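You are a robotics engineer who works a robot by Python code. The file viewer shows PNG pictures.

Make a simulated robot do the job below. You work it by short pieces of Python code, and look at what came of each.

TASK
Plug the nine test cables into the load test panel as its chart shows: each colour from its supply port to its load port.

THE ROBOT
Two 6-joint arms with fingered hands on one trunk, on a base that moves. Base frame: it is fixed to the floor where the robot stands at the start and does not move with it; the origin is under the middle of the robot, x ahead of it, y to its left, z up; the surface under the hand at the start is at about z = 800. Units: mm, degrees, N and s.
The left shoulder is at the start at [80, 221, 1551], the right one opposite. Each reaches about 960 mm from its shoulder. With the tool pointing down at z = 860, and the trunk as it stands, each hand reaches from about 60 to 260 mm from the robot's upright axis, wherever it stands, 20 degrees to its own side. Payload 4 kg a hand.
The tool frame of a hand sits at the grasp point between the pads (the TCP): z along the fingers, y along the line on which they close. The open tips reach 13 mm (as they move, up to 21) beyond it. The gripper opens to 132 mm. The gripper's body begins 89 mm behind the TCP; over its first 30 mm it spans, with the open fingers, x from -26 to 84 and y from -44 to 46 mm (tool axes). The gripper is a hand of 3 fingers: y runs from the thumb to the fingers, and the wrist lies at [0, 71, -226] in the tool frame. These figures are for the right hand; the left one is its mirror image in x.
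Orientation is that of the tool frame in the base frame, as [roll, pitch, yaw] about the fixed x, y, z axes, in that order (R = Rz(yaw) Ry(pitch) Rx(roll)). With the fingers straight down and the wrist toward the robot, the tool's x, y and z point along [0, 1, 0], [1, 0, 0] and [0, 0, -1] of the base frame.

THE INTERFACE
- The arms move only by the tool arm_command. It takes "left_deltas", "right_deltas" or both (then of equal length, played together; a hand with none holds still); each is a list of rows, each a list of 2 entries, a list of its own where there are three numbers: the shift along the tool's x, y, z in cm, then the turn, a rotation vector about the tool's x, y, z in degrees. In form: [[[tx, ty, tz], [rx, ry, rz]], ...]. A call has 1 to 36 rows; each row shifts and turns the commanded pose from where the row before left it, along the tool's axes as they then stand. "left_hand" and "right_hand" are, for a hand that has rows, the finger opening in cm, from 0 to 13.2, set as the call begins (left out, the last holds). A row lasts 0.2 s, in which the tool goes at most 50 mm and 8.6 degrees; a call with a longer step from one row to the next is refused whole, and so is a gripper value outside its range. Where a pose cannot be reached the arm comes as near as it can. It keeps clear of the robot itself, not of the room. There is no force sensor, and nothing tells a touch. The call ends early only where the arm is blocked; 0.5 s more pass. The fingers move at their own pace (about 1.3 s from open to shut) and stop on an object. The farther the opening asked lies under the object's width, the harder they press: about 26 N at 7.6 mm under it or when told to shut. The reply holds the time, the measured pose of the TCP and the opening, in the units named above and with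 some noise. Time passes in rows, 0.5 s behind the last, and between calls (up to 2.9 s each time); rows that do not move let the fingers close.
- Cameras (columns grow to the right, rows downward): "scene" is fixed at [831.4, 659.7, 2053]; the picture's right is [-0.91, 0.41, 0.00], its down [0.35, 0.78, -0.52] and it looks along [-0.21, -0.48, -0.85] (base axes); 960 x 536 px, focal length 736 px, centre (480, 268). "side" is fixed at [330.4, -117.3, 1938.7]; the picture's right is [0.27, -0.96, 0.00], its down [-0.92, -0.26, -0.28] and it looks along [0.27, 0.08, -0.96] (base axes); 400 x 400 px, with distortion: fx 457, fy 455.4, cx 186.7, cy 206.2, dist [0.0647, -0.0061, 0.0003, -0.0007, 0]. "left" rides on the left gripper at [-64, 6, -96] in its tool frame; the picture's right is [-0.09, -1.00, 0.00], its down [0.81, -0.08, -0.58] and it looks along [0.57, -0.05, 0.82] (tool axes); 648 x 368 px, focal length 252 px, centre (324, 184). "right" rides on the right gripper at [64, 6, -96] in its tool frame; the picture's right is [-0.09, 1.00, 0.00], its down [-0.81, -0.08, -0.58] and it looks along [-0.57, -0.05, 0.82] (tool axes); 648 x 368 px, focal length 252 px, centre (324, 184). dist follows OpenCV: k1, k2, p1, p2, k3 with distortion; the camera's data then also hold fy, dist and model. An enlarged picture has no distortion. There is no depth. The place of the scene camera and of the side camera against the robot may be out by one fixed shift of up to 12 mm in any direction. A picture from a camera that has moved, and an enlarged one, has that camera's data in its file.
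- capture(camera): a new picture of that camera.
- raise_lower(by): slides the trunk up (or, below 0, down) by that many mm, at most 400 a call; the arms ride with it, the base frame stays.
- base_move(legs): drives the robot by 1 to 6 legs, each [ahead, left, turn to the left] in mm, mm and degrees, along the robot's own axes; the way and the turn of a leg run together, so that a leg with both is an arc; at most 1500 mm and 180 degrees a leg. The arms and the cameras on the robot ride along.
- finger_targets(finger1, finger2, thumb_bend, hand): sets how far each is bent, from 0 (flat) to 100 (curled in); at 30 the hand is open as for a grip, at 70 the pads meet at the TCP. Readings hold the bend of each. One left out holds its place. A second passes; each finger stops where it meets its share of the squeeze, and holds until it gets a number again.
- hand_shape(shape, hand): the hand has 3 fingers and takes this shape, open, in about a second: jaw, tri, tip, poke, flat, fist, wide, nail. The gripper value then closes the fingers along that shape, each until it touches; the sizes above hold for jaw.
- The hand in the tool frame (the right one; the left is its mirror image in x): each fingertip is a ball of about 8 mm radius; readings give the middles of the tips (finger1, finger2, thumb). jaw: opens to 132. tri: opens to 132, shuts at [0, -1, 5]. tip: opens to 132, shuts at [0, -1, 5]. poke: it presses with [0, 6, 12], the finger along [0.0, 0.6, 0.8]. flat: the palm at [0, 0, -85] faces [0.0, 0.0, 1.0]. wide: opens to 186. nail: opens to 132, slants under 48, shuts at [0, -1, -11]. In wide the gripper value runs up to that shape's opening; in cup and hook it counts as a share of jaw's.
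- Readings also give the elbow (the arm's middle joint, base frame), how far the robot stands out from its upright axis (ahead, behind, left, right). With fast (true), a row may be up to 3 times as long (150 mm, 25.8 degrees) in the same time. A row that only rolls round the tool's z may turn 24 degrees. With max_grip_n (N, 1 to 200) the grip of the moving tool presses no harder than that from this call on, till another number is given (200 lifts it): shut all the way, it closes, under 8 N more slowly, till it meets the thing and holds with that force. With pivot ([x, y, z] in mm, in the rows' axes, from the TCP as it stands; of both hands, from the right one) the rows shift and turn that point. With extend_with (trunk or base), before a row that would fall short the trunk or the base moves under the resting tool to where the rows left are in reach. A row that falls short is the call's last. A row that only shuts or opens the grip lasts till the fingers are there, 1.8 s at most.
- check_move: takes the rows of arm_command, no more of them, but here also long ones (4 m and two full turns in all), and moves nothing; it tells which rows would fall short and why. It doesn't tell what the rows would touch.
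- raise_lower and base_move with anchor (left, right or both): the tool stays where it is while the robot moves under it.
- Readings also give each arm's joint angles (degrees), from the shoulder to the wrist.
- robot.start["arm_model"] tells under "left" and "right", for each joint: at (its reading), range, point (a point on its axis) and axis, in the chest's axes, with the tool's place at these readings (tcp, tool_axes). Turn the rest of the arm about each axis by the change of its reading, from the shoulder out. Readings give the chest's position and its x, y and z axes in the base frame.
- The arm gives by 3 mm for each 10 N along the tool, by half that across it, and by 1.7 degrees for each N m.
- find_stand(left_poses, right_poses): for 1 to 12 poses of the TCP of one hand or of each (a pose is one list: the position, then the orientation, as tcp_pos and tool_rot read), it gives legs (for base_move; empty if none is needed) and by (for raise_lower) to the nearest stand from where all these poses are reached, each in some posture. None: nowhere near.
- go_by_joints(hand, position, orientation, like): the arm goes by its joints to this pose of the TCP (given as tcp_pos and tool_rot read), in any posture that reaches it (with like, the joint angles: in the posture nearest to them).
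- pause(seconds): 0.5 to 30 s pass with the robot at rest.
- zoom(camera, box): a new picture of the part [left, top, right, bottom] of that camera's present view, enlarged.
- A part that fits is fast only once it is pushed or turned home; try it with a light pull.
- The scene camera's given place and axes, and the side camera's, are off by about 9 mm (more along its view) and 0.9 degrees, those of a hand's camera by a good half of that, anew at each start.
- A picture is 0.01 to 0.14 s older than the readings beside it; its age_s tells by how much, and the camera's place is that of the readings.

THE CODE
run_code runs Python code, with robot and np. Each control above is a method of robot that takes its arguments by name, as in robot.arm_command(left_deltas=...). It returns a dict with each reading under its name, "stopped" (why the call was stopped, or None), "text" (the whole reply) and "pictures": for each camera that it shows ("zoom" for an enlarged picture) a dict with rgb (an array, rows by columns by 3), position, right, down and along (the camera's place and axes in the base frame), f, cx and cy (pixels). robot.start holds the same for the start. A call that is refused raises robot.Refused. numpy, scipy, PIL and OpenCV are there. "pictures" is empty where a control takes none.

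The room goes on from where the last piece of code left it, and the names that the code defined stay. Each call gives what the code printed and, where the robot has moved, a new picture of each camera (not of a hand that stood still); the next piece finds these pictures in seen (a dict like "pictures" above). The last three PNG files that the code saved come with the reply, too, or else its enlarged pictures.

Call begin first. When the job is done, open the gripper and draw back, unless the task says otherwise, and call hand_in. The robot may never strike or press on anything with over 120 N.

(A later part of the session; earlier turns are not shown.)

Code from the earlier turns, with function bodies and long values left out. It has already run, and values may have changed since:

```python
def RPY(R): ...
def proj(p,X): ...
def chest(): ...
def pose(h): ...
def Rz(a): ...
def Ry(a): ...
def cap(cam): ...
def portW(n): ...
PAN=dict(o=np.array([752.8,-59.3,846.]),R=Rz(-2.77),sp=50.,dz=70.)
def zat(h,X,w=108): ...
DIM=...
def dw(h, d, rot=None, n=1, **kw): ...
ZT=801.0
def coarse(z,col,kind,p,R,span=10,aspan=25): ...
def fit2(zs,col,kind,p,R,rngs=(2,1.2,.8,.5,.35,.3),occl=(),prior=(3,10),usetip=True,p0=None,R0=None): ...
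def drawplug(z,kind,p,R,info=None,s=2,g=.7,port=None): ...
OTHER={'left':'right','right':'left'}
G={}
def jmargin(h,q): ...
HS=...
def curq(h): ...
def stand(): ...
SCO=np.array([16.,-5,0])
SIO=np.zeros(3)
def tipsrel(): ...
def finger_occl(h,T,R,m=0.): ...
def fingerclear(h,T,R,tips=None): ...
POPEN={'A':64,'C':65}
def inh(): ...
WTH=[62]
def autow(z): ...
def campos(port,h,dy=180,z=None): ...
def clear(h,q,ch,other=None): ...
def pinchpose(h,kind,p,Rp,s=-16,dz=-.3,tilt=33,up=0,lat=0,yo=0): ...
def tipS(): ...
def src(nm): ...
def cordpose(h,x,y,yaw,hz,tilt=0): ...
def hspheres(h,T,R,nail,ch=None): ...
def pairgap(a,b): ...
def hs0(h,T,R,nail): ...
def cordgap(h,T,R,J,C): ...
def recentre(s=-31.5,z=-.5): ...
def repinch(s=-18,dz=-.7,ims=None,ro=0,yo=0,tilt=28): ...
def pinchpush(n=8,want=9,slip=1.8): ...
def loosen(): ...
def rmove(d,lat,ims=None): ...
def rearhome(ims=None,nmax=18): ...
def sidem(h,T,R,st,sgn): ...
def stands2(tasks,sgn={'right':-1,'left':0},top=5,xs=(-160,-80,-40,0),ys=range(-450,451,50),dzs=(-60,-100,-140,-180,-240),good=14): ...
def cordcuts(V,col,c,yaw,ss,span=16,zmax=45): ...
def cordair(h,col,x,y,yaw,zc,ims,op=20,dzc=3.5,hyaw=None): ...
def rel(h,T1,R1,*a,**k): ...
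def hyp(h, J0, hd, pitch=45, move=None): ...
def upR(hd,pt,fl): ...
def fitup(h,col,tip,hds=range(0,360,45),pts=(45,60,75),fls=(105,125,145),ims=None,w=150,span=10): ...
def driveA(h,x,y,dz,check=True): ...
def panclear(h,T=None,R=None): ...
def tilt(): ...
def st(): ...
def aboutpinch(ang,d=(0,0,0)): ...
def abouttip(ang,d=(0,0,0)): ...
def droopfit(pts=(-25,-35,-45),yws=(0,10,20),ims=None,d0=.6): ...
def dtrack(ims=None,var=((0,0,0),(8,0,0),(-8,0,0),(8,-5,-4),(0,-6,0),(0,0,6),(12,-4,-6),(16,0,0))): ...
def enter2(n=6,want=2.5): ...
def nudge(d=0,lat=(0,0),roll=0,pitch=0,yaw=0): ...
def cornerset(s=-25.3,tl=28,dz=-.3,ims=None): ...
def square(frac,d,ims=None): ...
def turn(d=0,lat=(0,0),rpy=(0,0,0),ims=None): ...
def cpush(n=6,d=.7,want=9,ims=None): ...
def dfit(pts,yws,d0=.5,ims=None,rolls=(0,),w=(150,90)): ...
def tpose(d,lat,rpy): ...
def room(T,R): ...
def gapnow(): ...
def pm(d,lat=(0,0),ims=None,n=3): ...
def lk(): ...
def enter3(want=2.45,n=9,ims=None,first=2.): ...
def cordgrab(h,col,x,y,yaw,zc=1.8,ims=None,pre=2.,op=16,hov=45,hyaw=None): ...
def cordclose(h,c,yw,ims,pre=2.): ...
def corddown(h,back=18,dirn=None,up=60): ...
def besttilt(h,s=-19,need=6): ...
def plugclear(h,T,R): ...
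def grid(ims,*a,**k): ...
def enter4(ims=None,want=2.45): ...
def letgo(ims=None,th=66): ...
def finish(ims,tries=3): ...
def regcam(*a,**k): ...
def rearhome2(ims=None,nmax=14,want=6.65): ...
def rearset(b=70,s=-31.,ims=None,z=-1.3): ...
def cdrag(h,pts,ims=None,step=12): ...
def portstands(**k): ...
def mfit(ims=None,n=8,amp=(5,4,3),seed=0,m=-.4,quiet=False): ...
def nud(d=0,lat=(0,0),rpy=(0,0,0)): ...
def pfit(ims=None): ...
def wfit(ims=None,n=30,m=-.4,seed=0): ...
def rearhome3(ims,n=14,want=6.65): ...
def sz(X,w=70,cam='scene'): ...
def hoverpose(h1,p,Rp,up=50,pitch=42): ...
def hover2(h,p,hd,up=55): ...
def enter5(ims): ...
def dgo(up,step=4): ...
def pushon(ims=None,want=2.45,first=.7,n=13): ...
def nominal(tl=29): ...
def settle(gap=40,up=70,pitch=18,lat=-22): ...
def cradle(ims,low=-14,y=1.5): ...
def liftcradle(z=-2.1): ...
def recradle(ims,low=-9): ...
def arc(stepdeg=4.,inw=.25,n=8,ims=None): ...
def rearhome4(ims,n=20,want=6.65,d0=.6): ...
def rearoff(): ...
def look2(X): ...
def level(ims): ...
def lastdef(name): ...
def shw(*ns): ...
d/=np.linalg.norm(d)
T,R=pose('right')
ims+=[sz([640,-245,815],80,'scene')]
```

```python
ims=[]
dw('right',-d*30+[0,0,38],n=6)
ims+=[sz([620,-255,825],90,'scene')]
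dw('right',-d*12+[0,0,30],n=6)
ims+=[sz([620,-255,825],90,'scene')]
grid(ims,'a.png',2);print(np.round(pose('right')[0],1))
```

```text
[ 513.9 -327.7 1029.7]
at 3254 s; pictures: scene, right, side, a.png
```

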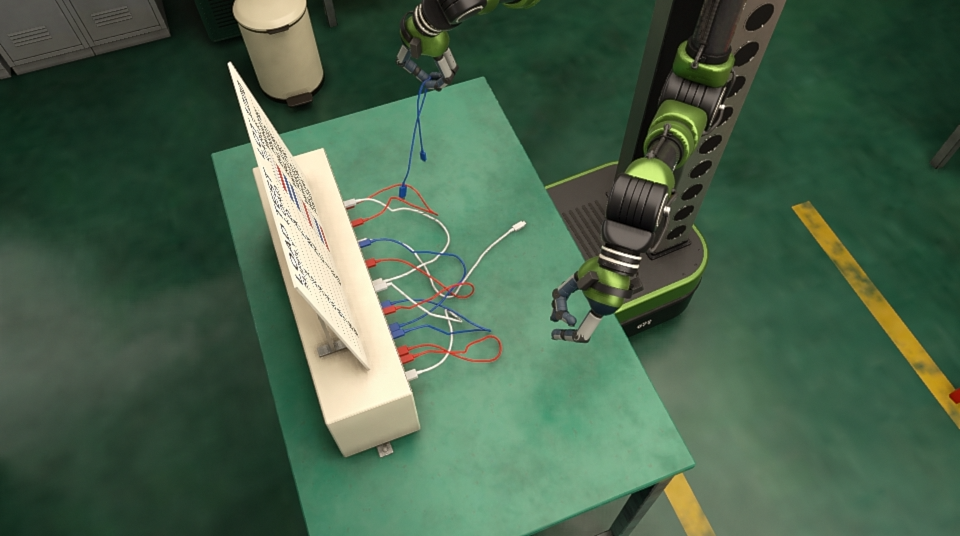

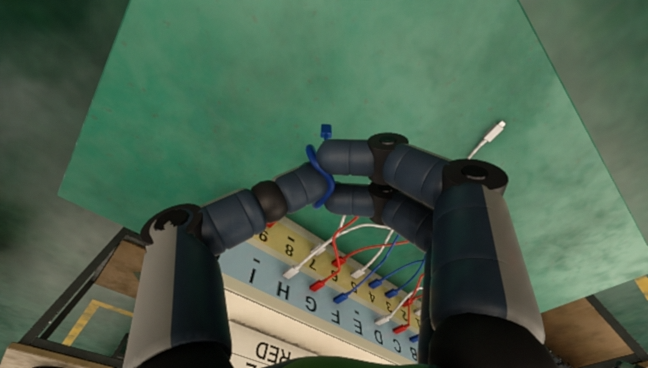

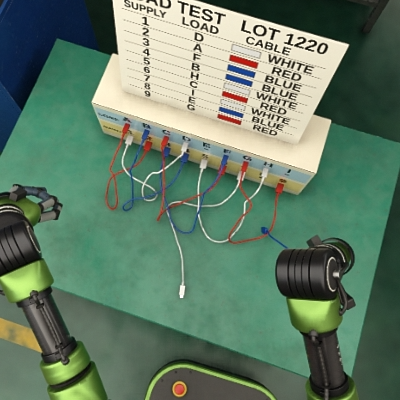

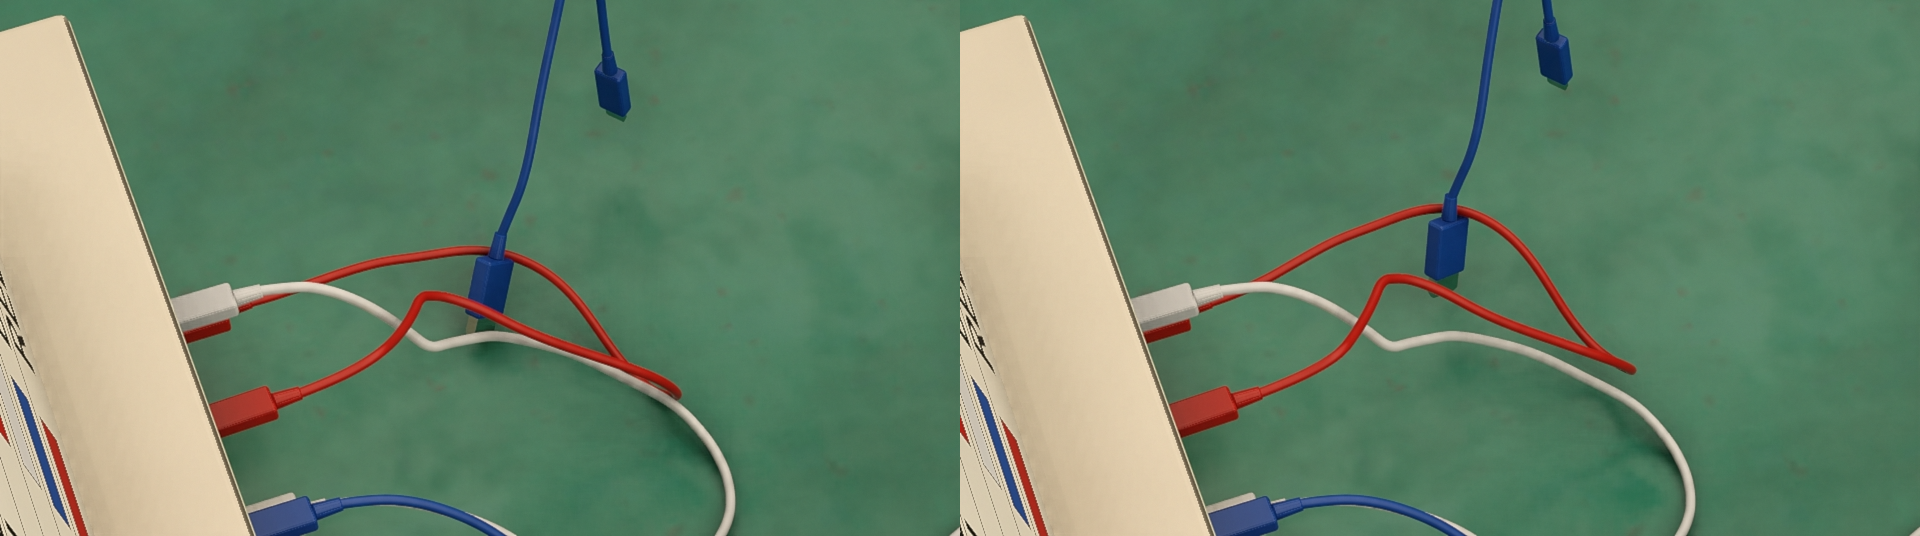

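```python
ims=[]
dw('right',[55,40,3],n=7)
ims+=[sz([620,-255,835],100,'scene')]
dw('right',[50,35,10],n=7)
ims+=[sz([620,-255,835],100,'scene')]
grid(ims,'a.png',2);print(np.round(pose('right')[0],1))
```

```text
[ 619.4 -252.1 1042.5]
at 3258 s; pictures: scene, right, side, a.png
```

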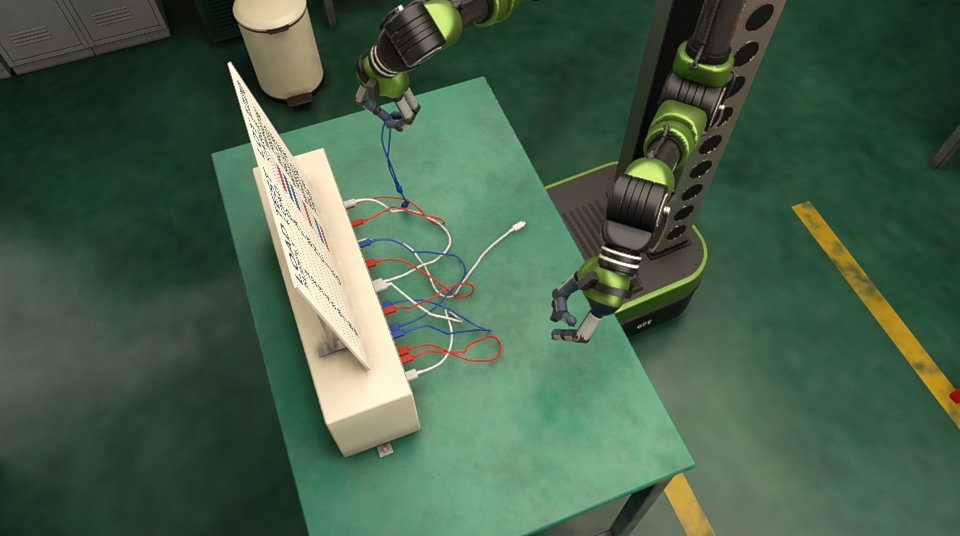

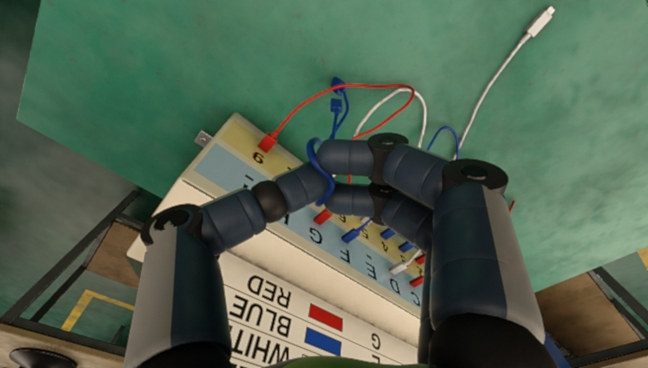

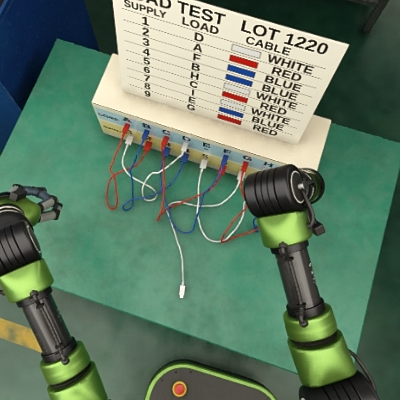

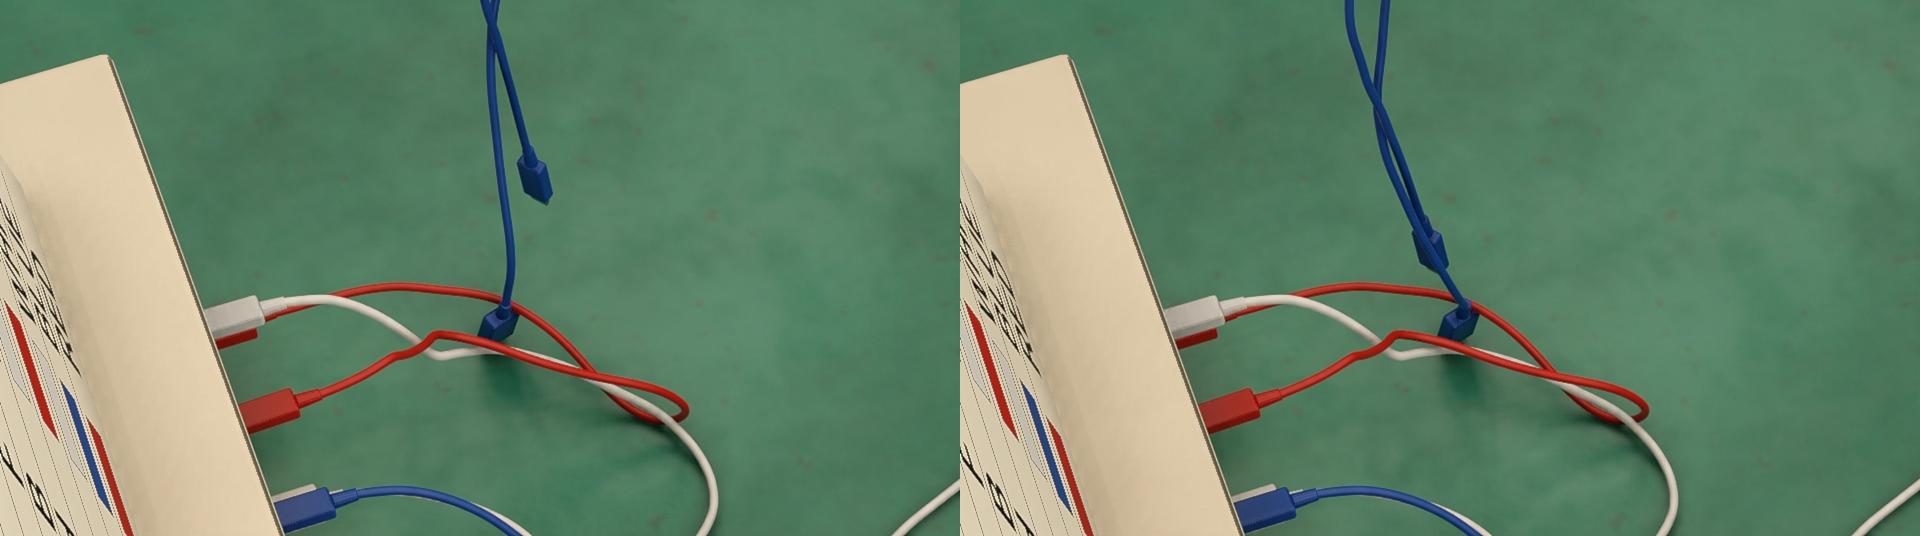

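```python
z=zat('right',np.array([630,-245,825.]),120)
from PIL import Image
Image.fromarray(z['rgb']).resize((1296,736)).save('b.png')
Image.fromarray(sz([630,-240,825],45,'scene')).save('a.png') if isinstance(sz([630,-240,825],45,'scene'),np.ndarray) else None
```

```text
at 3258 s; pictures: b.png, a.png
```

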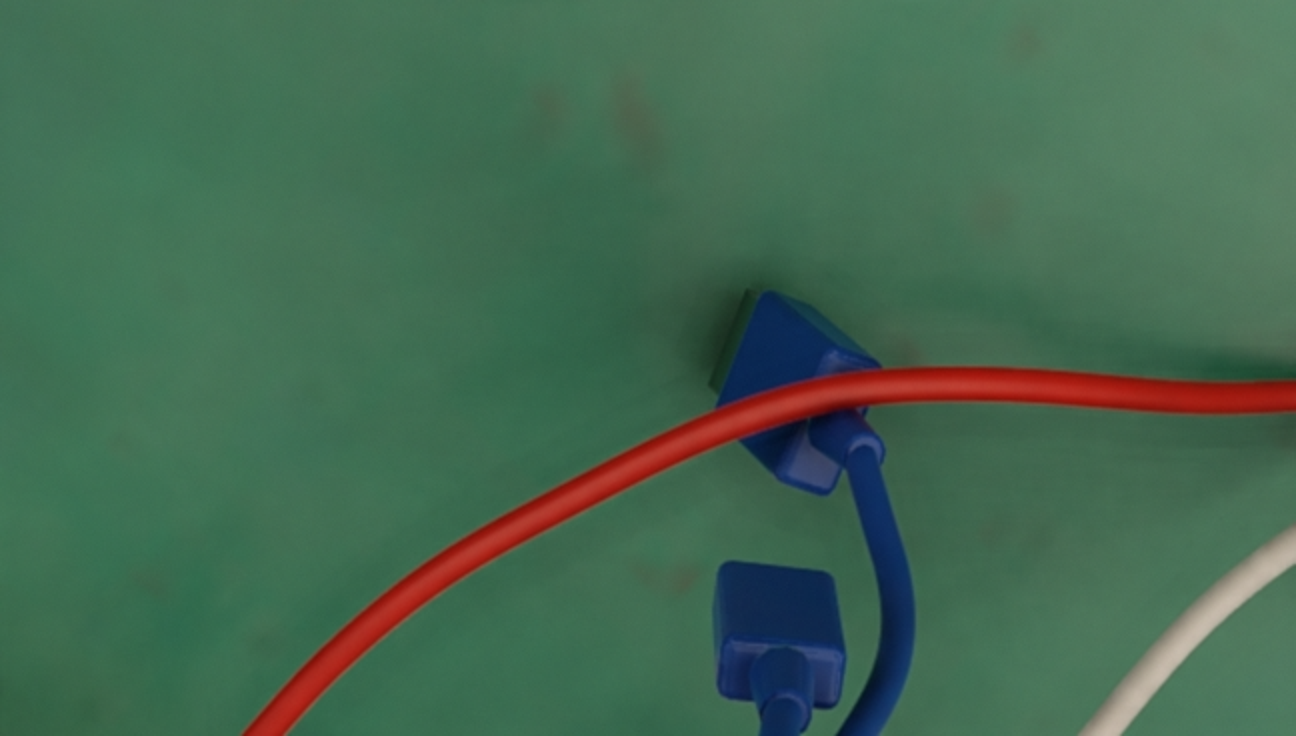

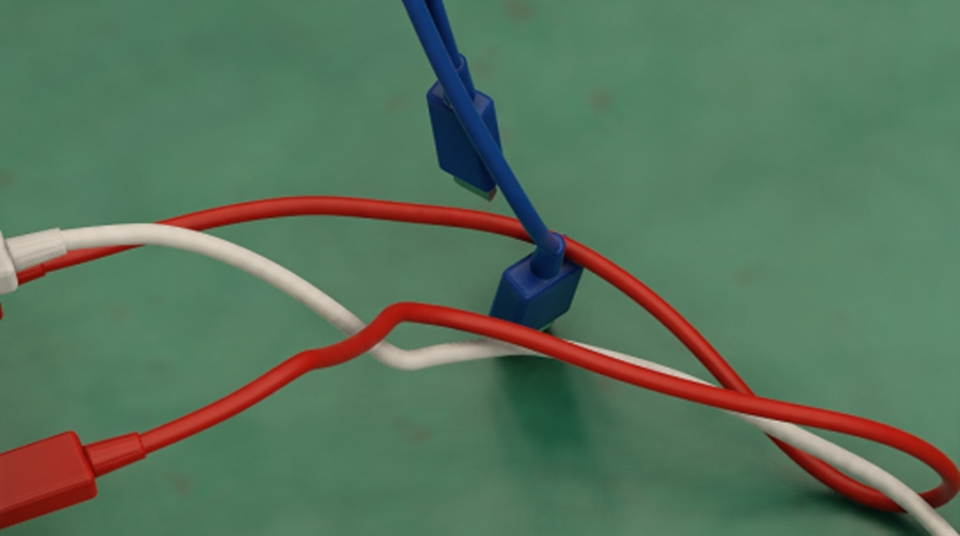

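```python
ims=[]
dw('right',[35,14,12],n=6)
def rz(X,w): return zat('right',np.array(X,float),w)['rgb']
ims+=[rz([635,-240,825],130)]
dw('right',[6,2,14],n=4)
ims+=[rz([635,-240,825],130)]
grid(ims,'a.png',2);print(np.round(pose('right')[0],1))
```

```text
[ 660.1 -235.7 1068.4]
at 3261 s; pictures: scene, right, side, a.png
```

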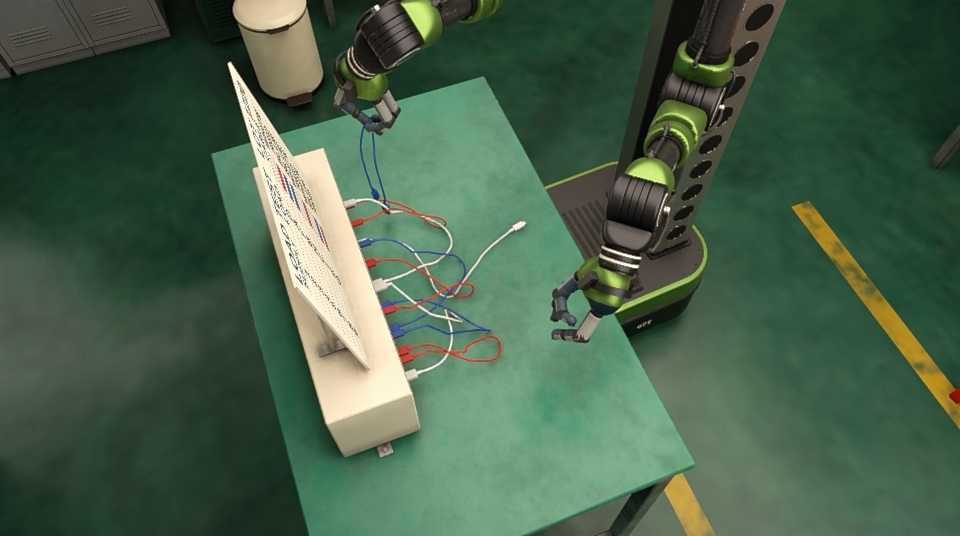

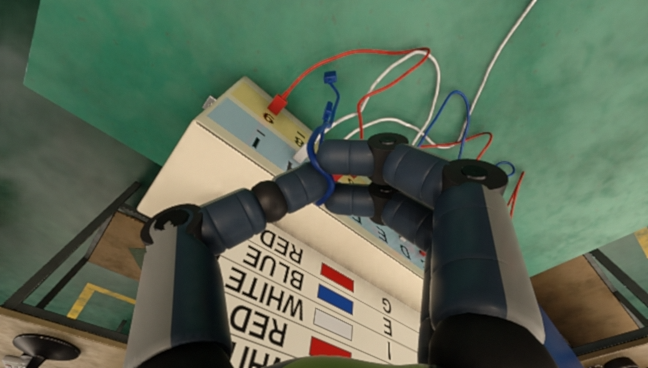

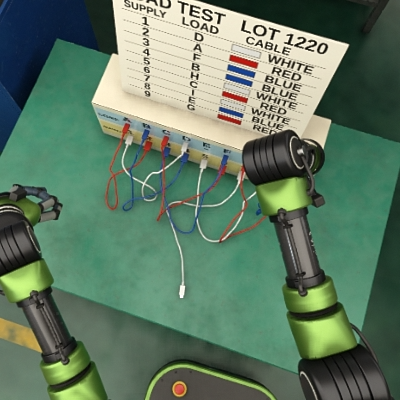

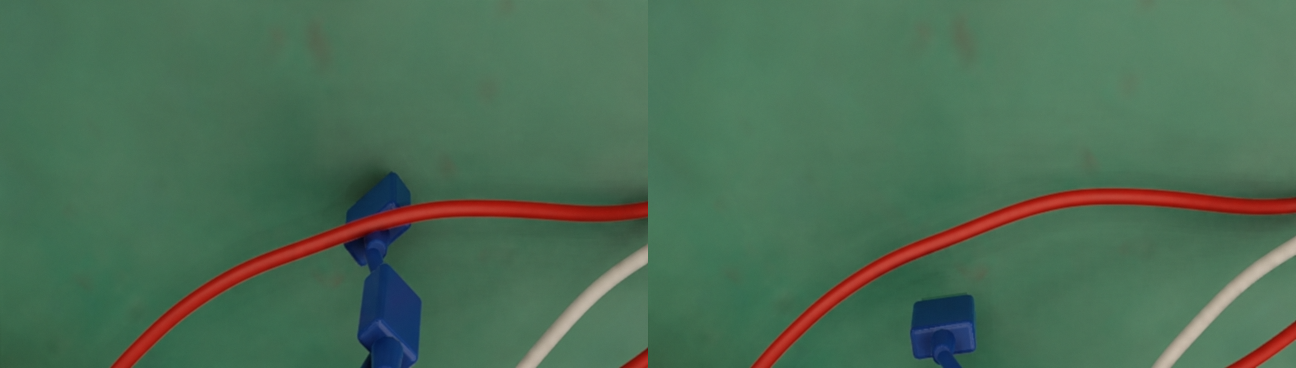

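```python
ims=[]
dw('right',[-5,-20,60],n=6)
ims+=[sz([630,-260,860],130,'scene')]
dw('right',[-60,-70,25],n=8)
dw('right',[-85,-55,0],n=8)
robot.pause(seconds=1)
ims+=[sz([520,-370,900],130,'scene')]
grid(ims,'a.png',2);print(np.round(pose('right')[0],1))
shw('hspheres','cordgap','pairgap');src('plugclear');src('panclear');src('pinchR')
```

```text
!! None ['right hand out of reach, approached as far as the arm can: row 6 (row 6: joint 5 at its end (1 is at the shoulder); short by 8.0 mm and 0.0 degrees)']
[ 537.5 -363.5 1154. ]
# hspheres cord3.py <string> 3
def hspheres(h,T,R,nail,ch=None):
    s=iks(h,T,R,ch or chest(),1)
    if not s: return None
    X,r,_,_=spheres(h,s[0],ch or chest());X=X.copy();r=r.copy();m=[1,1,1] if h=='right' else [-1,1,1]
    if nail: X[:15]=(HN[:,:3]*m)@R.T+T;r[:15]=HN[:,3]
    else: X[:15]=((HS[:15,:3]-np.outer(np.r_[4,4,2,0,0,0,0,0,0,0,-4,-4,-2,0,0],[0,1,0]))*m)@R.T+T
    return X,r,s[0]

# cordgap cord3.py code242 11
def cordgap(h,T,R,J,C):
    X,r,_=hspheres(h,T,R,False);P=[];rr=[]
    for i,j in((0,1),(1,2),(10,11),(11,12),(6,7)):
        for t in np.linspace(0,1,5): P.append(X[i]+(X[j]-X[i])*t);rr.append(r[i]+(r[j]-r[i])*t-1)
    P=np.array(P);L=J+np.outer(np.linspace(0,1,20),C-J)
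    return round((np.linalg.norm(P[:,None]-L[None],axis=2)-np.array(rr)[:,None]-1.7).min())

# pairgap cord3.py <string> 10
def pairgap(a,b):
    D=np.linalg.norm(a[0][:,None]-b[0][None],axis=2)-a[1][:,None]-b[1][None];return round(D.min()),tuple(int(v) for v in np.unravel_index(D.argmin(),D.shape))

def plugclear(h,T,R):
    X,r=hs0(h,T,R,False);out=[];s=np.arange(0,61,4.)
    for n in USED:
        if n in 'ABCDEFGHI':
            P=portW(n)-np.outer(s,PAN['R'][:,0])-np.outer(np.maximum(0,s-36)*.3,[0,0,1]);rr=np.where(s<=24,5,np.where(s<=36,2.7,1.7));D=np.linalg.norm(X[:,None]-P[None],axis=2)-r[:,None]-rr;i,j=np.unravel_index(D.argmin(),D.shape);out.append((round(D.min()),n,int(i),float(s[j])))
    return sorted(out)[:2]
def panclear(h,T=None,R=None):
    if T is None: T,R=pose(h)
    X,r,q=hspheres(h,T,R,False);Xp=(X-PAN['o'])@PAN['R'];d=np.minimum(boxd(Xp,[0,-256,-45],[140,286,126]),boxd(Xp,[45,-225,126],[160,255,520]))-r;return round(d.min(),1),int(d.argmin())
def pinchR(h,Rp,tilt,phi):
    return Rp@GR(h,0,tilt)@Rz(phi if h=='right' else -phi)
at 3270 s; pictures: scene, right, side, a.png
```

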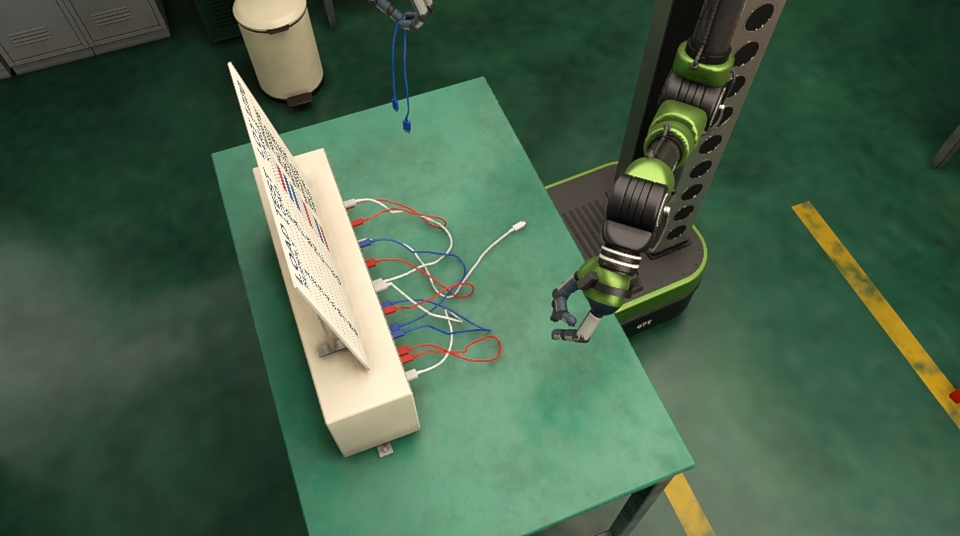

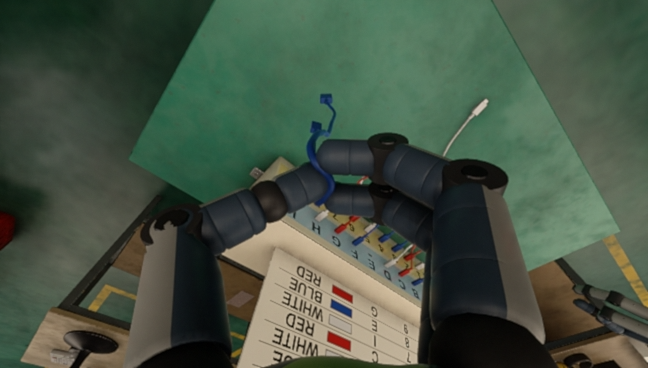

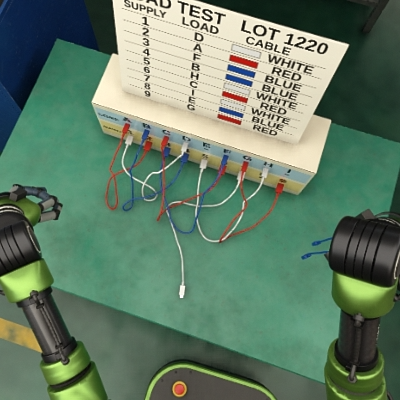

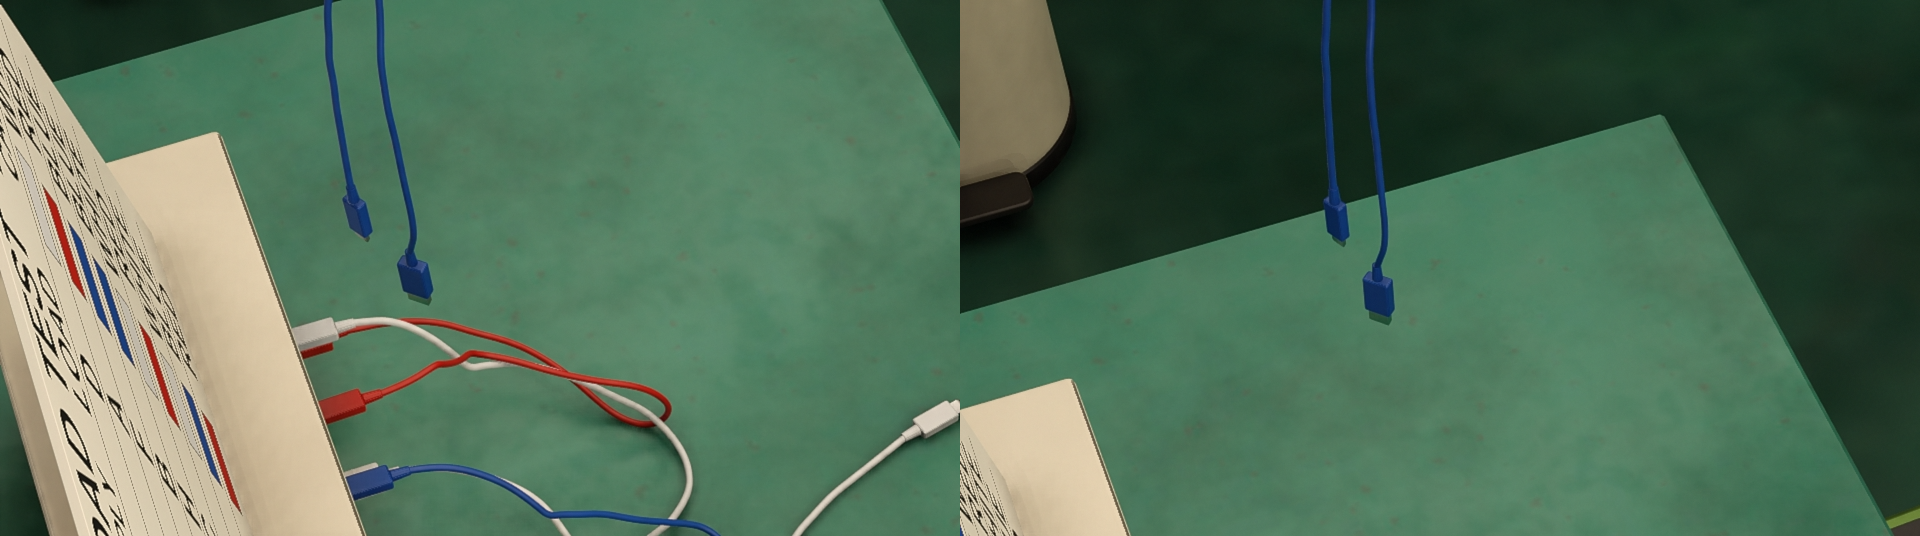

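```python
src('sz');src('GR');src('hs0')
print(np.round(HS,0).tolist())
z1=sz([660,-200,870],95,'scene');z2=sz([660,-200,870],60,'side')
Image.fromarray(z1).save('a.png');Image.fromarray(z2).resize((1000,1000),Image.BICUBIC).save('b.png')
```

```text
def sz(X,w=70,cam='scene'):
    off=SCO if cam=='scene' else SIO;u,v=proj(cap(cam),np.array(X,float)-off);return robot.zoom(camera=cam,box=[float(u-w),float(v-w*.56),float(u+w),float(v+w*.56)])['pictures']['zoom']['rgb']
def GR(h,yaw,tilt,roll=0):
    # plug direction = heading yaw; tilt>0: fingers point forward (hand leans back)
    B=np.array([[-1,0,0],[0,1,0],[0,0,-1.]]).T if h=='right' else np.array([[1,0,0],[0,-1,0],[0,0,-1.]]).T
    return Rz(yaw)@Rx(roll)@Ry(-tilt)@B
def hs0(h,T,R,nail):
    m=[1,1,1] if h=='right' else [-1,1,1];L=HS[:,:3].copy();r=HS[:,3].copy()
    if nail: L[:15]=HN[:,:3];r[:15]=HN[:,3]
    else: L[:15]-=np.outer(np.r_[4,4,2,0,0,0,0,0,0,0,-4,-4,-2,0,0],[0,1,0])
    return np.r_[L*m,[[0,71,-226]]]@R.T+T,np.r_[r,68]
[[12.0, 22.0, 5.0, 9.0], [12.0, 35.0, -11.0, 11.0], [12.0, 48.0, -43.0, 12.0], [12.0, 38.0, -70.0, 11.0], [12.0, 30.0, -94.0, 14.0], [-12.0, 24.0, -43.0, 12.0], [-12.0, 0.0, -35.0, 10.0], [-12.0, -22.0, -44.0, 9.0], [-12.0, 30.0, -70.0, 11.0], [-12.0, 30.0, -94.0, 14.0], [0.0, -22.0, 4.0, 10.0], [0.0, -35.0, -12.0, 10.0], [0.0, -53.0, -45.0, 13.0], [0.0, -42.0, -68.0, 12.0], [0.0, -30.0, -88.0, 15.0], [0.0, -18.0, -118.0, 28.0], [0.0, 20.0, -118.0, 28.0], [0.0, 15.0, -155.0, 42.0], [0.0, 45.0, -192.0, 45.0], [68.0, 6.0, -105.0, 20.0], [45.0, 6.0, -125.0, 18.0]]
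at 3271 s; pictures: a.png, b.png
```

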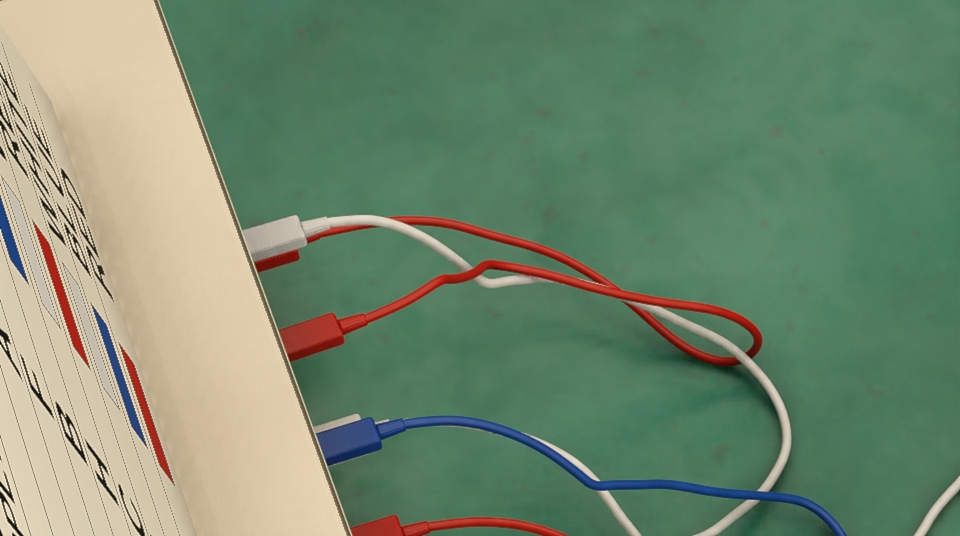

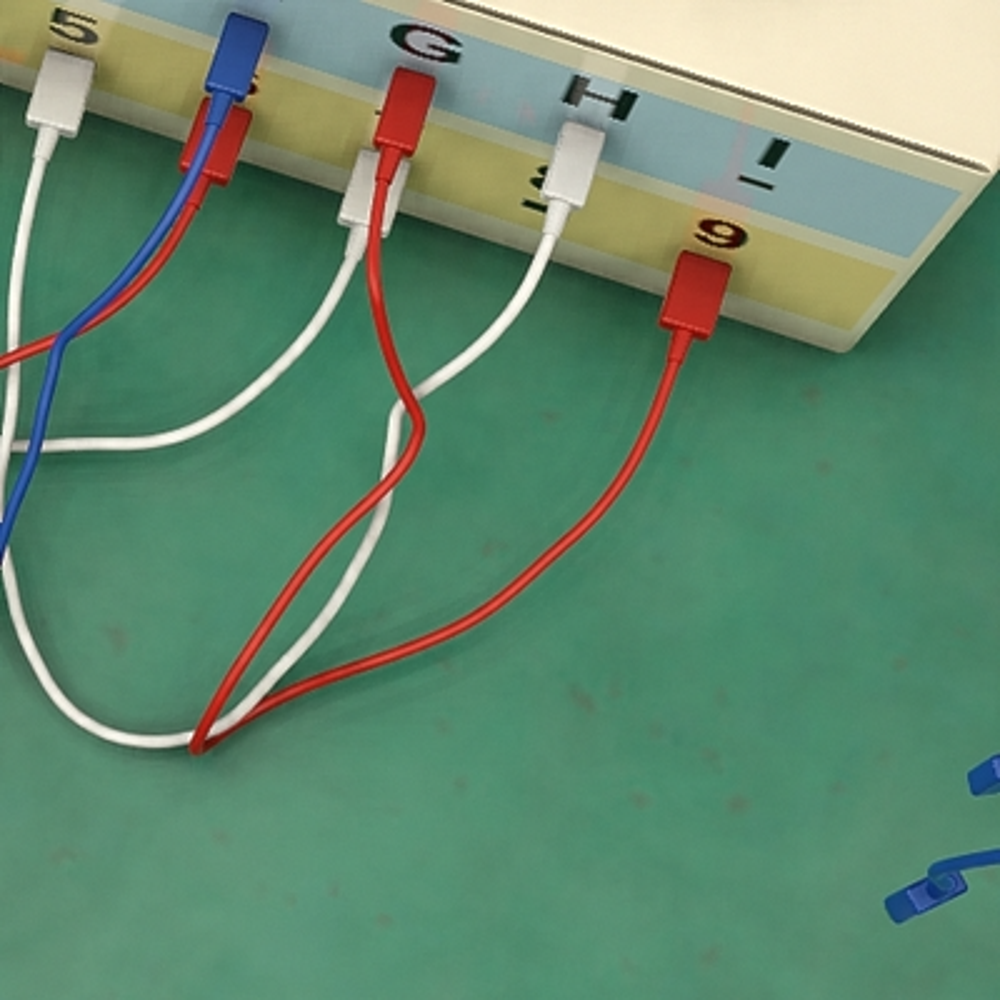

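```python
def szd(X,w=70,cam='scene'):
    off=SCO if cam=='scene' else SIO;u,v=proj(cap(cam),np.array(X,float)-off);z=dict(robot.zoom(camera=cam,box=[float(u-w),float(v-w*.56),float(u+w),float(v+w*.56)])['pictures']['zoom']);z['position']=np.array(z['position'])+off;return z
def rays(z,P):
    P=np.array(P,float);D=np.outer((P[:,0]-z['cx'])/z['f'],z['right'])+np.outer((P[:,1]-z['cy'])/z['f'],z['down'])+np.array(z['along']);return D/np.linalg.norm(D,axis=1)[:,None]
def dens(P,n=120):
    P=np.array(P,float);s=np.r_[0,np.cumsum(np.linalg.norm(np.diff(P,axis=0),axis=1))];t=np.linspace(0,s[-1],n);return np.c_[[np.interp(t,s,P[:,k]) for k in range(P.shape[1])]].T
def tri2(za,Pa,zb,Pb,n=120):
    A,B=rays(za,dens(Pa,n)),rays(zb,dens(Pb,n));oa,ob=np.array(za['position']),np.array(zb['position']);N=np.cross(A[:,None],B[None]);N/=np.linalg.norm(N,axis=2)[...,None];C=np.abs(N@(ob-oa))
    D=np.full((n+1,n+1),1e9);D[0,0]=0
    for i in range(n):
        for j in range(n): D[i+1,j+1]=C[i,j]+min(D[i,j],D[i,j+1]+.7,D[i+1,j]+.7)
    i=j=n;out=[]
    while i>0 and j>0:
        t=np.linalg.lstsq(np.c_[A[i-1],-B[j-1]],ob-oa,rcond=None)[0];out.append((oa+A[i-1]*t[0]+ob+B[j-1]*t[1])/2)
        k=np.argmin([D[i-1,j-1],D[i-1,j]+.7,D[i,j-1]+.7]);i,j=(i-1,j-1) if k==0 else ((i-1,j) if k==1 else (i,j-1))
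    return np.array(out[::-1])
za=szd([660,-200,870],95,'scene');zb=szd([660,-200,870],60,'side')
Wa=[(328,222),(370,219),(410,230),(445,252),(485,284),(520,282),(560,281),(620,295),(680,322),(730,348),(770,395),(787,440),(775,480),(740,515)]
Wb=np.array([(553,232),(530,285),(480,345),(420,392),(395,410),(388,480),(368,550),(330,610),(280,670),(225,725),(150,742),(80,722),(30,660),(5,560)])*.4
Ra=[(367,319),(410,302),(443,280),(470,275),(487,264),(540,272),(600,290),(660,302),(720,313),(755,335),(750,355),(725,362),(690,350),(640,310),(590,275),(540,249),(480,231),(420,220),(370,226),(330,233)]
Rb=np.array([(385,182),(373,250),(380,320),(400,380),(420,425),(405,465),(350,520),(300,575),(250,650),(200,745),(230,725),(290,690),(380,660),(470,620),(550,555),(620,485),(655,420),(677,362)])*.4
CW=tri2(za,Wa,zb,Wb);CR=tri2(za,Ra,zb,Rb)
ax=PAN['R'][:,0]
print('H joint',portW('H')-ax*36,CW[0]);print('G joint',portW('G')-ax*36,CR[0],'9',portW('9')-ax*36,CR[-1])
CW=CW+(portW('H')-ax*36-CW[0]);CR=CR+(portW('G')-ax*36-CR[0])
print(np.round(CW[::9]).tolist());print(np.round(CR[::7]).tolist())
def segs(X,r):
    P=[X];rr=[r]
    for i,j in((0,1),(1,2),(2,3),(10,11),(11,12),(12,13),(6,7),(5,6)):
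        for t in(.33,.66): P.append([X[i]+(X[j]-X[i])*t]);rr.append([r[i]+(r[j]-r[i])*t-1])
    return np.vstack(P),np.concatenate(rr)
def cclr(h,T,R,C):
    X,r=segs(*hs0(h,T,R,False));D=np.linalg.norm(X[:,None]-C[None],axis=2)-r[:,None]-1.7;i,j=np.unravel_index(D.argmin(),D.shape);return round(D.min()),int(i),np.round(C[j]).tolist()
for h in('left','right'):
  for tl in(25,33,40,47,55,62):
    T,R=pinchpose(h,'A',portW('8'),PAN['R'],s=-17,tilt=tl);X,r=hs0(h,T,R,False)
    print(h,tl,plugclear(h,T,R),'W',cclr(h,T,R,CW),'R',cclr(h,T,R,CR),'table',round((X[:,2]-r).min()-ZT),'cam',np.round(X[19]))
```

```text
H joint [ 709.49 -207.12  915.97] [ 715.8  -190.25  942.63]
G joint [ 711.93 -157.18  915.97] [ 717.3  -142.23  943.3 ] 9 [ 707.05 -257.06  845.97] [ 710.5  -237.67  875.6 ]
[[709.0, -207.0, 916.0], [693.0, -204.0, 912.0], [678.0, -197.0, 902.0], [668.0, -187.0, 891.0], [654.0, -180.0, 880.0], [637.0, -183.0, 868.0], [620.0, -181.0, 856.0], [604.0, -175.0, 845.0], [589.0, -167.0, 833.0], [575.0, -158.0, 821.0], [568.0, -145.0, 811.0], [565.0, -127.0, 804.0], [569.0, -109.0, 817.0], [583.0, -93.0, 817.0], [600.0, -83.0, 821.0]]
[[712.0, -157.0, 916.0], [693.0, -159.0, 916.0], [675.0, -166.0, 909.0], [662.0, -178.0, 894.0], [647.0, -184.0, 877.0], [630.0, -174.0, 872.0], [614.0, -165.0, 866.0], [596.0, -158.0, 858.0], [577.0, -153.0, 847.0], [568.0, -150.0, 822.0], [583.0, -163.0, 809.0], [594.0, -177.0, 816.0], [605.0, -195.0, 821.0], [618.0, -211.0, 827.0], [632.0, -223.0, 834.0], [648.0, -235.0, 839.0], [665.0, -245.0, 841.0], [686.0, -251.0, 843.0], [705.0, -253.0, 848.0]]
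left 25 [(1, 'G', 13, 56.0), (9, 'H', 5, 16.0)] W (11, 14, [686.0, -201.0, 908.0]) R (-3, 13, [684.0, -161.0, 915.0]) table 34 cam [ 630. -239.  918.]
left 33 [(2, 'G', 13, 60.0), (10, 'H', 5, 20.0)] W (8, 14, [681.0, -198.0, 905.0]) R (-5, 13, [675.0, -166.0, 909.0]) table 34 cam [ 621. -237.  904.]
left 40 [(7, 'G', 13, 60.0), (10, 'H', 5, 24.0)] W (6, 14, [672.0, -191.0, 896.0]) R (-7, 13, [672.0, -169.0, 904.0]) table 34 cam [ 614. -236.  891.]
left 47 [(13, 'H', 5, 24.0), (14, 'G', 13, 60.0)] W (3, 14, [668.0, -188.0, 892.0]) R (-5, 14, [663.0, -176.0, 897.0]) table 34 cam [ 609. -234.  877.]
left 55 [(13, 'H', 8, 60.0), (23, 'G', 13, 60.0)] W (-1, 14, [658.0, -179.0, 883.0]) R (-5, 14, [658.0, -182.0, 889.0]) table 34 cam [ 606. -232.  860.]
left 62 [(15, 'H', 8, 60.0), (29, 'G', 7, 60.0)] W (-6, 14, [650.0, -181.0, 878.0]) R (-5, 14, [650.0, -184.0, 879.0]) table 24 cam [ 604. -230.  845.]
right 25 [(-7, 'G', 3, 40.0), (11, 'H', 5, 12.0)] W (14, 14, [694.0, -205.0, 913.0]) R (-8, 3, [706.0, -158.0, 915.0]) table 34 cam [ 635. -166.  918.]
right 33 [(-6, 'G', 3, 52.0), (11, 'H', 5, 20.0)] W (16, 14, [689.0, -202.0, 910.0]) R (-6, 3, [700.0, -158.0, 914.0]) table 34 cam [ 625. -167.  904.]
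right 40 [(-5, 'G', 3, 60.0), (11, 'H', 5, 24.0)] W (11, 19, [631.0, -183.0, 865.0]) R (-5, 4, [676.0, -164.0, 913.0]) table 34 cam [ 618. -168.  891.]
right 47 [(0, 'G', 3, 60.0), (14, 'H', 5, 24.0)] W (4, 19, [627.0, -182.0, 861.0]) R (-10, 19, [617.0, -167.0, 867.0]) table 35 cam [ 613. -169.  877.]
right 55 [(10, 'G', 3, 60.0), (15, 'H', 8, 60.0)] W (-9, 19, [612.0, -179.0, 851.0]) R (-13, 19, [612.0, -164.0, 865.0]) table 35 cam [ 609. -170.  861.]
right 62 [(13, 'G', 8, 60.0), (16, 'H', 5, 52.0)] W (-17, 19, [606.0, -176.0, 847.0]) R (-2, 19, [604.0, -161.0, 862.0]) table 25 cam [ 608. -172.  846.]
at 3271 s; pictures: 16040_zoom.png, 16042_zoom.png
```

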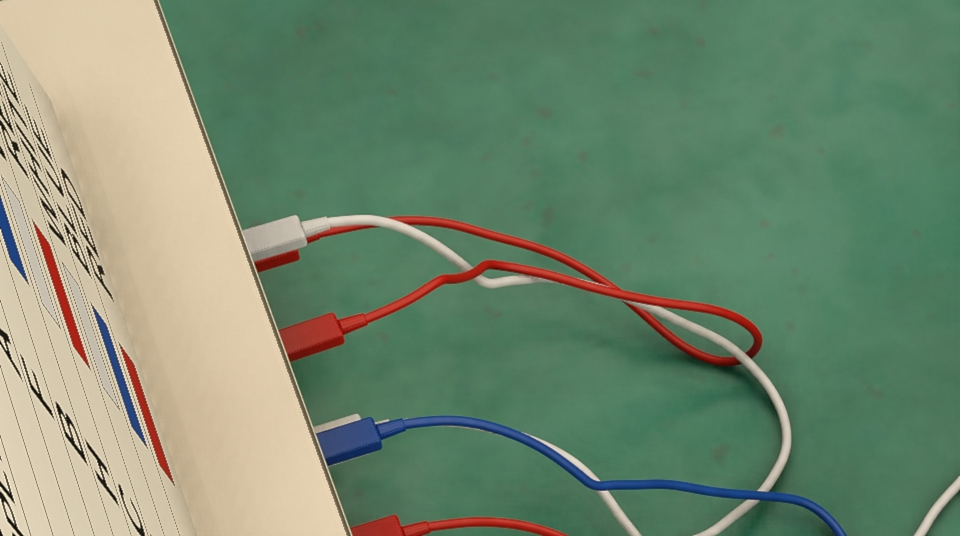

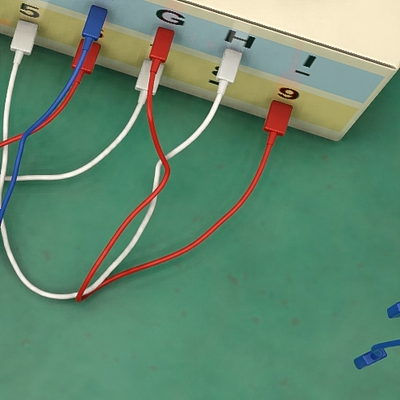

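```python
KD=['C']
def TL(): return DIM[KD[0]]['tl']
def TH(): return 1. if KD[0]=='C' else 1.9
def findlean(h,col,p,R,w=150,span=10,aspan=20,pitches=(0,12,24,36,48),ims=None):
    kd=KD[0];z=zat(h,p+R@[-12,0,0],w);oc=finger_occl(h,*z['T'],m=1);autow(z);yaw=RPY(R)[2];c=p+R@[-12,0,0];best=None
    for pt in pitches:
        Rp=Rz(yaw)@Ry(pt);zc=ZT+max(DIM[kd]['H']/2,TH()+(12+TL())*np.sin(np.radians(pt)));d=c-z['position'];c1=c+d*(zc-c[2])/d[2]
        sc,p1,R1=coarse(z,col,kd,c1+Rp@[12,0,0],Rp,span,aspan)
        r=fit2([z],col,kd,p1,R1,rngs=(2,1.2,.8,.5,.35,.3),occl=oc,prior=(2,8))
        if best is None or r[2]['inl']>best[2]['inl']: best=r
    p,R,inf=best;WTH[0]=62;G.update(h=h,col=col,kind=kd,p=p,R=R,T=z['T'][0],RT=z['T'][1],z=z,inf=inf)
    print(' plug',np.round(p,1),np.round(RPY(R),1),inf['n'],inf['inl'],'tip h %.1f pinch h %.1f'%((p+R@[TL(),0,0])[2]-ZT,(p+R@[-17,0,0])[2]-ZT))
    im=drawplug(z,kd,p,R,inf,s=1)
    if ims is not None: ims.append(im)
    return im
def ontable(wgt=.7):
    z=G['z'];t=G['p']+G['R']@[TL(),0,0];d=t-z['position'];k=(ZT+(1. if KD[0]=='C' else 1.7+6*abs(G['R'][2,1]))-t[2])/d[2]*wgt
    if abs(k)*np.linalg.norm(d)<5: G['p']=G['p']+d*k
def leancheck(h,**k):
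    o=OTHER[h];T2,R2=pose(o);J=G['p']+G['R']@[-36,0,0];C=T2+R2@[-12 if o=='right' else 12,0,-2];T1,R1=pinchpose(h,KD[0],G['p'],G['R'],**k);a=hspheres(h,T1,R1,False)
    if a is None: return None
    return pairgap(a,hspheres(o,T2,R2,True)),cordgap(h,T1,R1,J,C),np.round(fingerclear(h,T1,R1),1),round(jmargin(h,a[2])),round(clear(h,a[2],chest())[1])
def track(h,p0,R0,w=140,prior=(1.2,1.5),d=1.6):
    col=G['col'];z=zat(h,p0+R0@[-12,0,0],w);oc=finger_occl(h,*z['T'],m=0);best=None;r_,d_=np.array(z['right']),np.array(z['down'])
    for a,b in((0,0),(d,0),(-d,0),(0,d),(0,-d)):
        r=fit2([z],col,KD[0],p0+r_*a+d_*b,R0,rngs=(1.6,1.1,.8,.5,.35,.3),occl=oc,prior=prior)
        if best is None or r[2]['inl']>best[2]['inl']+1: best=r
    p,R,inf=best;G.update(h=h,p=p,R=R,T=z['T'][0],RT=z['T'][1],z=z,inf=inf)
    print(' plug',np.round(p,1),np.round(RPY(R),1),inf['n'],inf['inl']);return drawplug(z,KD[0],p,R,inf,s=1)
def closein(h,ims,**kw):
    R0=G['R'].copy()
    for k in range(3):
        T,R=pinchpose(h,KD[0],G['p'],G['R'],**kw)
        if fingerclear(h,T,R).min()<1: raise RuntimeError('too near the table')
        rel(h,T,R,step=5,astep=4);im=track(h,G['p'],R0)
        if G['inf']['inl']<35: grid(ims+[im],'a.png',2);raise RuntimeError('poor fit')
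        T,R=pinchpose(h,KD[0],G['p'],G['R'],**kw);e=G['R'].T@(T-G['T']);print(' err',np.round(e,1))
        if abs(e[2])<.7 and abs(e[1])<1. and abs(e[0])<1.3: break
        if np.linalg.norm(e)>4.5: grid(ims+[im],'a.png',2);raise RuntimeError('did not get there')
    ims.append(im);inh();tipsrel()
def leanin(h,ims,s=-17.5,tilt=35,yo=4,dz=-.3):
    kw=dict(s=s,tilt=tilt,yo=-yo if h=='left' else yo,dz=dz);c=leancheck(h,**kw);print(' room',c)
    if c is None or c[0][0]<0 or c[1]<2 or c[2].min()<1.5 or c[3]<4: raise RuntimeError('no room')
    T1,R1=pinchpose(h,KD[0],G['p'],G['R'],**kw);rel(h,T1+G['R'][:,2]*26+[0,0,12],R1,step=12,astep=5)
    pt=RPY(G['R'])[1];im=findlean(h,G['col'],G['p'],G['R'],pitches=(pt-4,pt+4),span=6,aspan=8);ontable()
    if G['inf']['inl']<60: grid([im],'a.png',1);raise RuntimeError('poor fit')
    T1,R1=pinchpose(h,KD[0],G['p'],G['R'],**kw);rel(h,T1+G['R'][:,2]*14,R1,step=6);track(h,G['p'],G['R']);ontable();closein(h,ims,**kw)
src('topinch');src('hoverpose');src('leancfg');print(POPEN);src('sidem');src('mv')
h='right';print(np.round(curq(h)),stand())
for yw in(45,70,90,110,135,160,180):
    print(yw,[round(sidem(h,*cordpose(h,470,-360,yw,hz),stand(),sg)) for hz in(280,150,40) for sg in(1,-1)])
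```

```text
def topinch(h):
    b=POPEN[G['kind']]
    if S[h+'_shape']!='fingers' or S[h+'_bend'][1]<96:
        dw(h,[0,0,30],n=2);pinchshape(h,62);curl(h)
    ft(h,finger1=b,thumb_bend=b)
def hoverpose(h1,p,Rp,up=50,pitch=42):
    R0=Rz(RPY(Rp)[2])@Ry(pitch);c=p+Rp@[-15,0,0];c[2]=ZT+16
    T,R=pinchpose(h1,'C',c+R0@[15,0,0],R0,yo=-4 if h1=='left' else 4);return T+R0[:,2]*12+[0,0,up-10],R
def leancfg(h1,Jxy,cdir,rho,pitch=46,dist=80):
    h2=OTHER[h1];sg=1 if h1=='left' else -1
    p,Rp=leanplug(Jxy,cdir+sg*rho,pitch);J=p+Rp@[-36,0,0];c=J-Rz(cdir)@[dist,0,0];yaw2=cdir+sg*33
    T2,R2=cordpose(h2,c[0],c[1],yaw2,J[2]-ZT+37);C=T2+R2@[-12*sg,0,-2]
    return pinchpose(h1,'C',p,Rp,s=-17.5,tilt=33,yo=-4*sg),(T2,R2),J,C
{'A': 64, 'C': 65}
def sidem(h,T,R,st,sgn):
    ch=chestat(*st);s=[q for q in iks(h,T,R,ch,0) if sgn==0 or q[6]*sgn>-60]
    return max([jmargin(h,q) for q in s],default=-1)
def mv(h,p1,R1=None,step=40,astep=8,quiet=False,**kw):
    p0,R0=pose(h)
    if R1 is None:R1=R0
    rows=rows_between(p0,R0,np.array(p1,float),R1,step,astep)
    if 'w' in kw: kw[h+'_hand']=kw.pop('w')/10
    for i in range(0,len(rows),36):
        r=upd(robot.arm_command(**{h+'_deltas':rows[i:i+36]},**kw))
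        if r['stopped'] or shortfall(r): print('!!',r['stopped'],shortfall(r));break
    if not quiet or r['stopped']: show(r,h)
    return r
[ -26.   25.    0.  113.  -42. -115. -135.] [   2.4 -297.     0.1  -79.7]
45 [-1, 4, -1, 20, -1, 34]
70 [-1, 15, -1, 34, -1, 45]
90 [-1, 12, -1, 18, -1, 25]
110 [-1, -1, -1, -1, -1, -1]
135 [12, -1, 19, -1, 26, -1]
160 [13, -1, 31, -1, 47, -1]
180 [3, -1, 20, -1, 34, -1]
at 3271 s; pictures: none, as the robot has not moved
```

```python
KD[0]='A'
st0=tuple(stand())
for st_ in [st0,(0,-300,0,-120),(0,-250,0,-100),(0,-350,0,-100),(-60,-300,0,-100)]:
    print(st_,'port',[round(sidem('left',*pinchpose('left','A',portW('8')-ax*g,PAN['R'],s=-17,tilt=40),st_,0)) for g in(0,60)],'cam',round(sidem('right',*campos('8','left'),st_,0)))
    for P in[(450,-250),(500,-280)]:
        row=[]
        for ps in(45,70,95):
            Rp=Rz(ps)@Ry(45);p=np.array([*P,ZT+8.]);c=np.array(P)-(Rz(ps-15)@[140,0,0])[:2]
            row.append((ps,round(sidem('left',*pinchpose('left','A',p,Rp,s=-17,tilt=40),st_,0)),round(sidem('right',*cordpose('right',*c,ps,200),st_,-1))))
        print('  ',P,row)
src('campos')
```

```text
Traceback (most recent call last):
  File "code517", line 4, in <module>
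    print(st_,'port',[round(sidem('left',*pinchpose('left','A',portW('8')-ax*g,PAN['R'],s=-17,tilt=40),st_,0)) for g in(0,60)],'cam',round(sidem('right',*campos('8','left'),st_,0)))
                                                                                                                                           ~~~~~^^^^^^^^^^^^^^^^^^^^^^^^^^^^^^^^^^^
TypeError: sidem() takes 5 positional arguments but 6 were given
at 3271 s; pictures: none, as the robot has not moved
```

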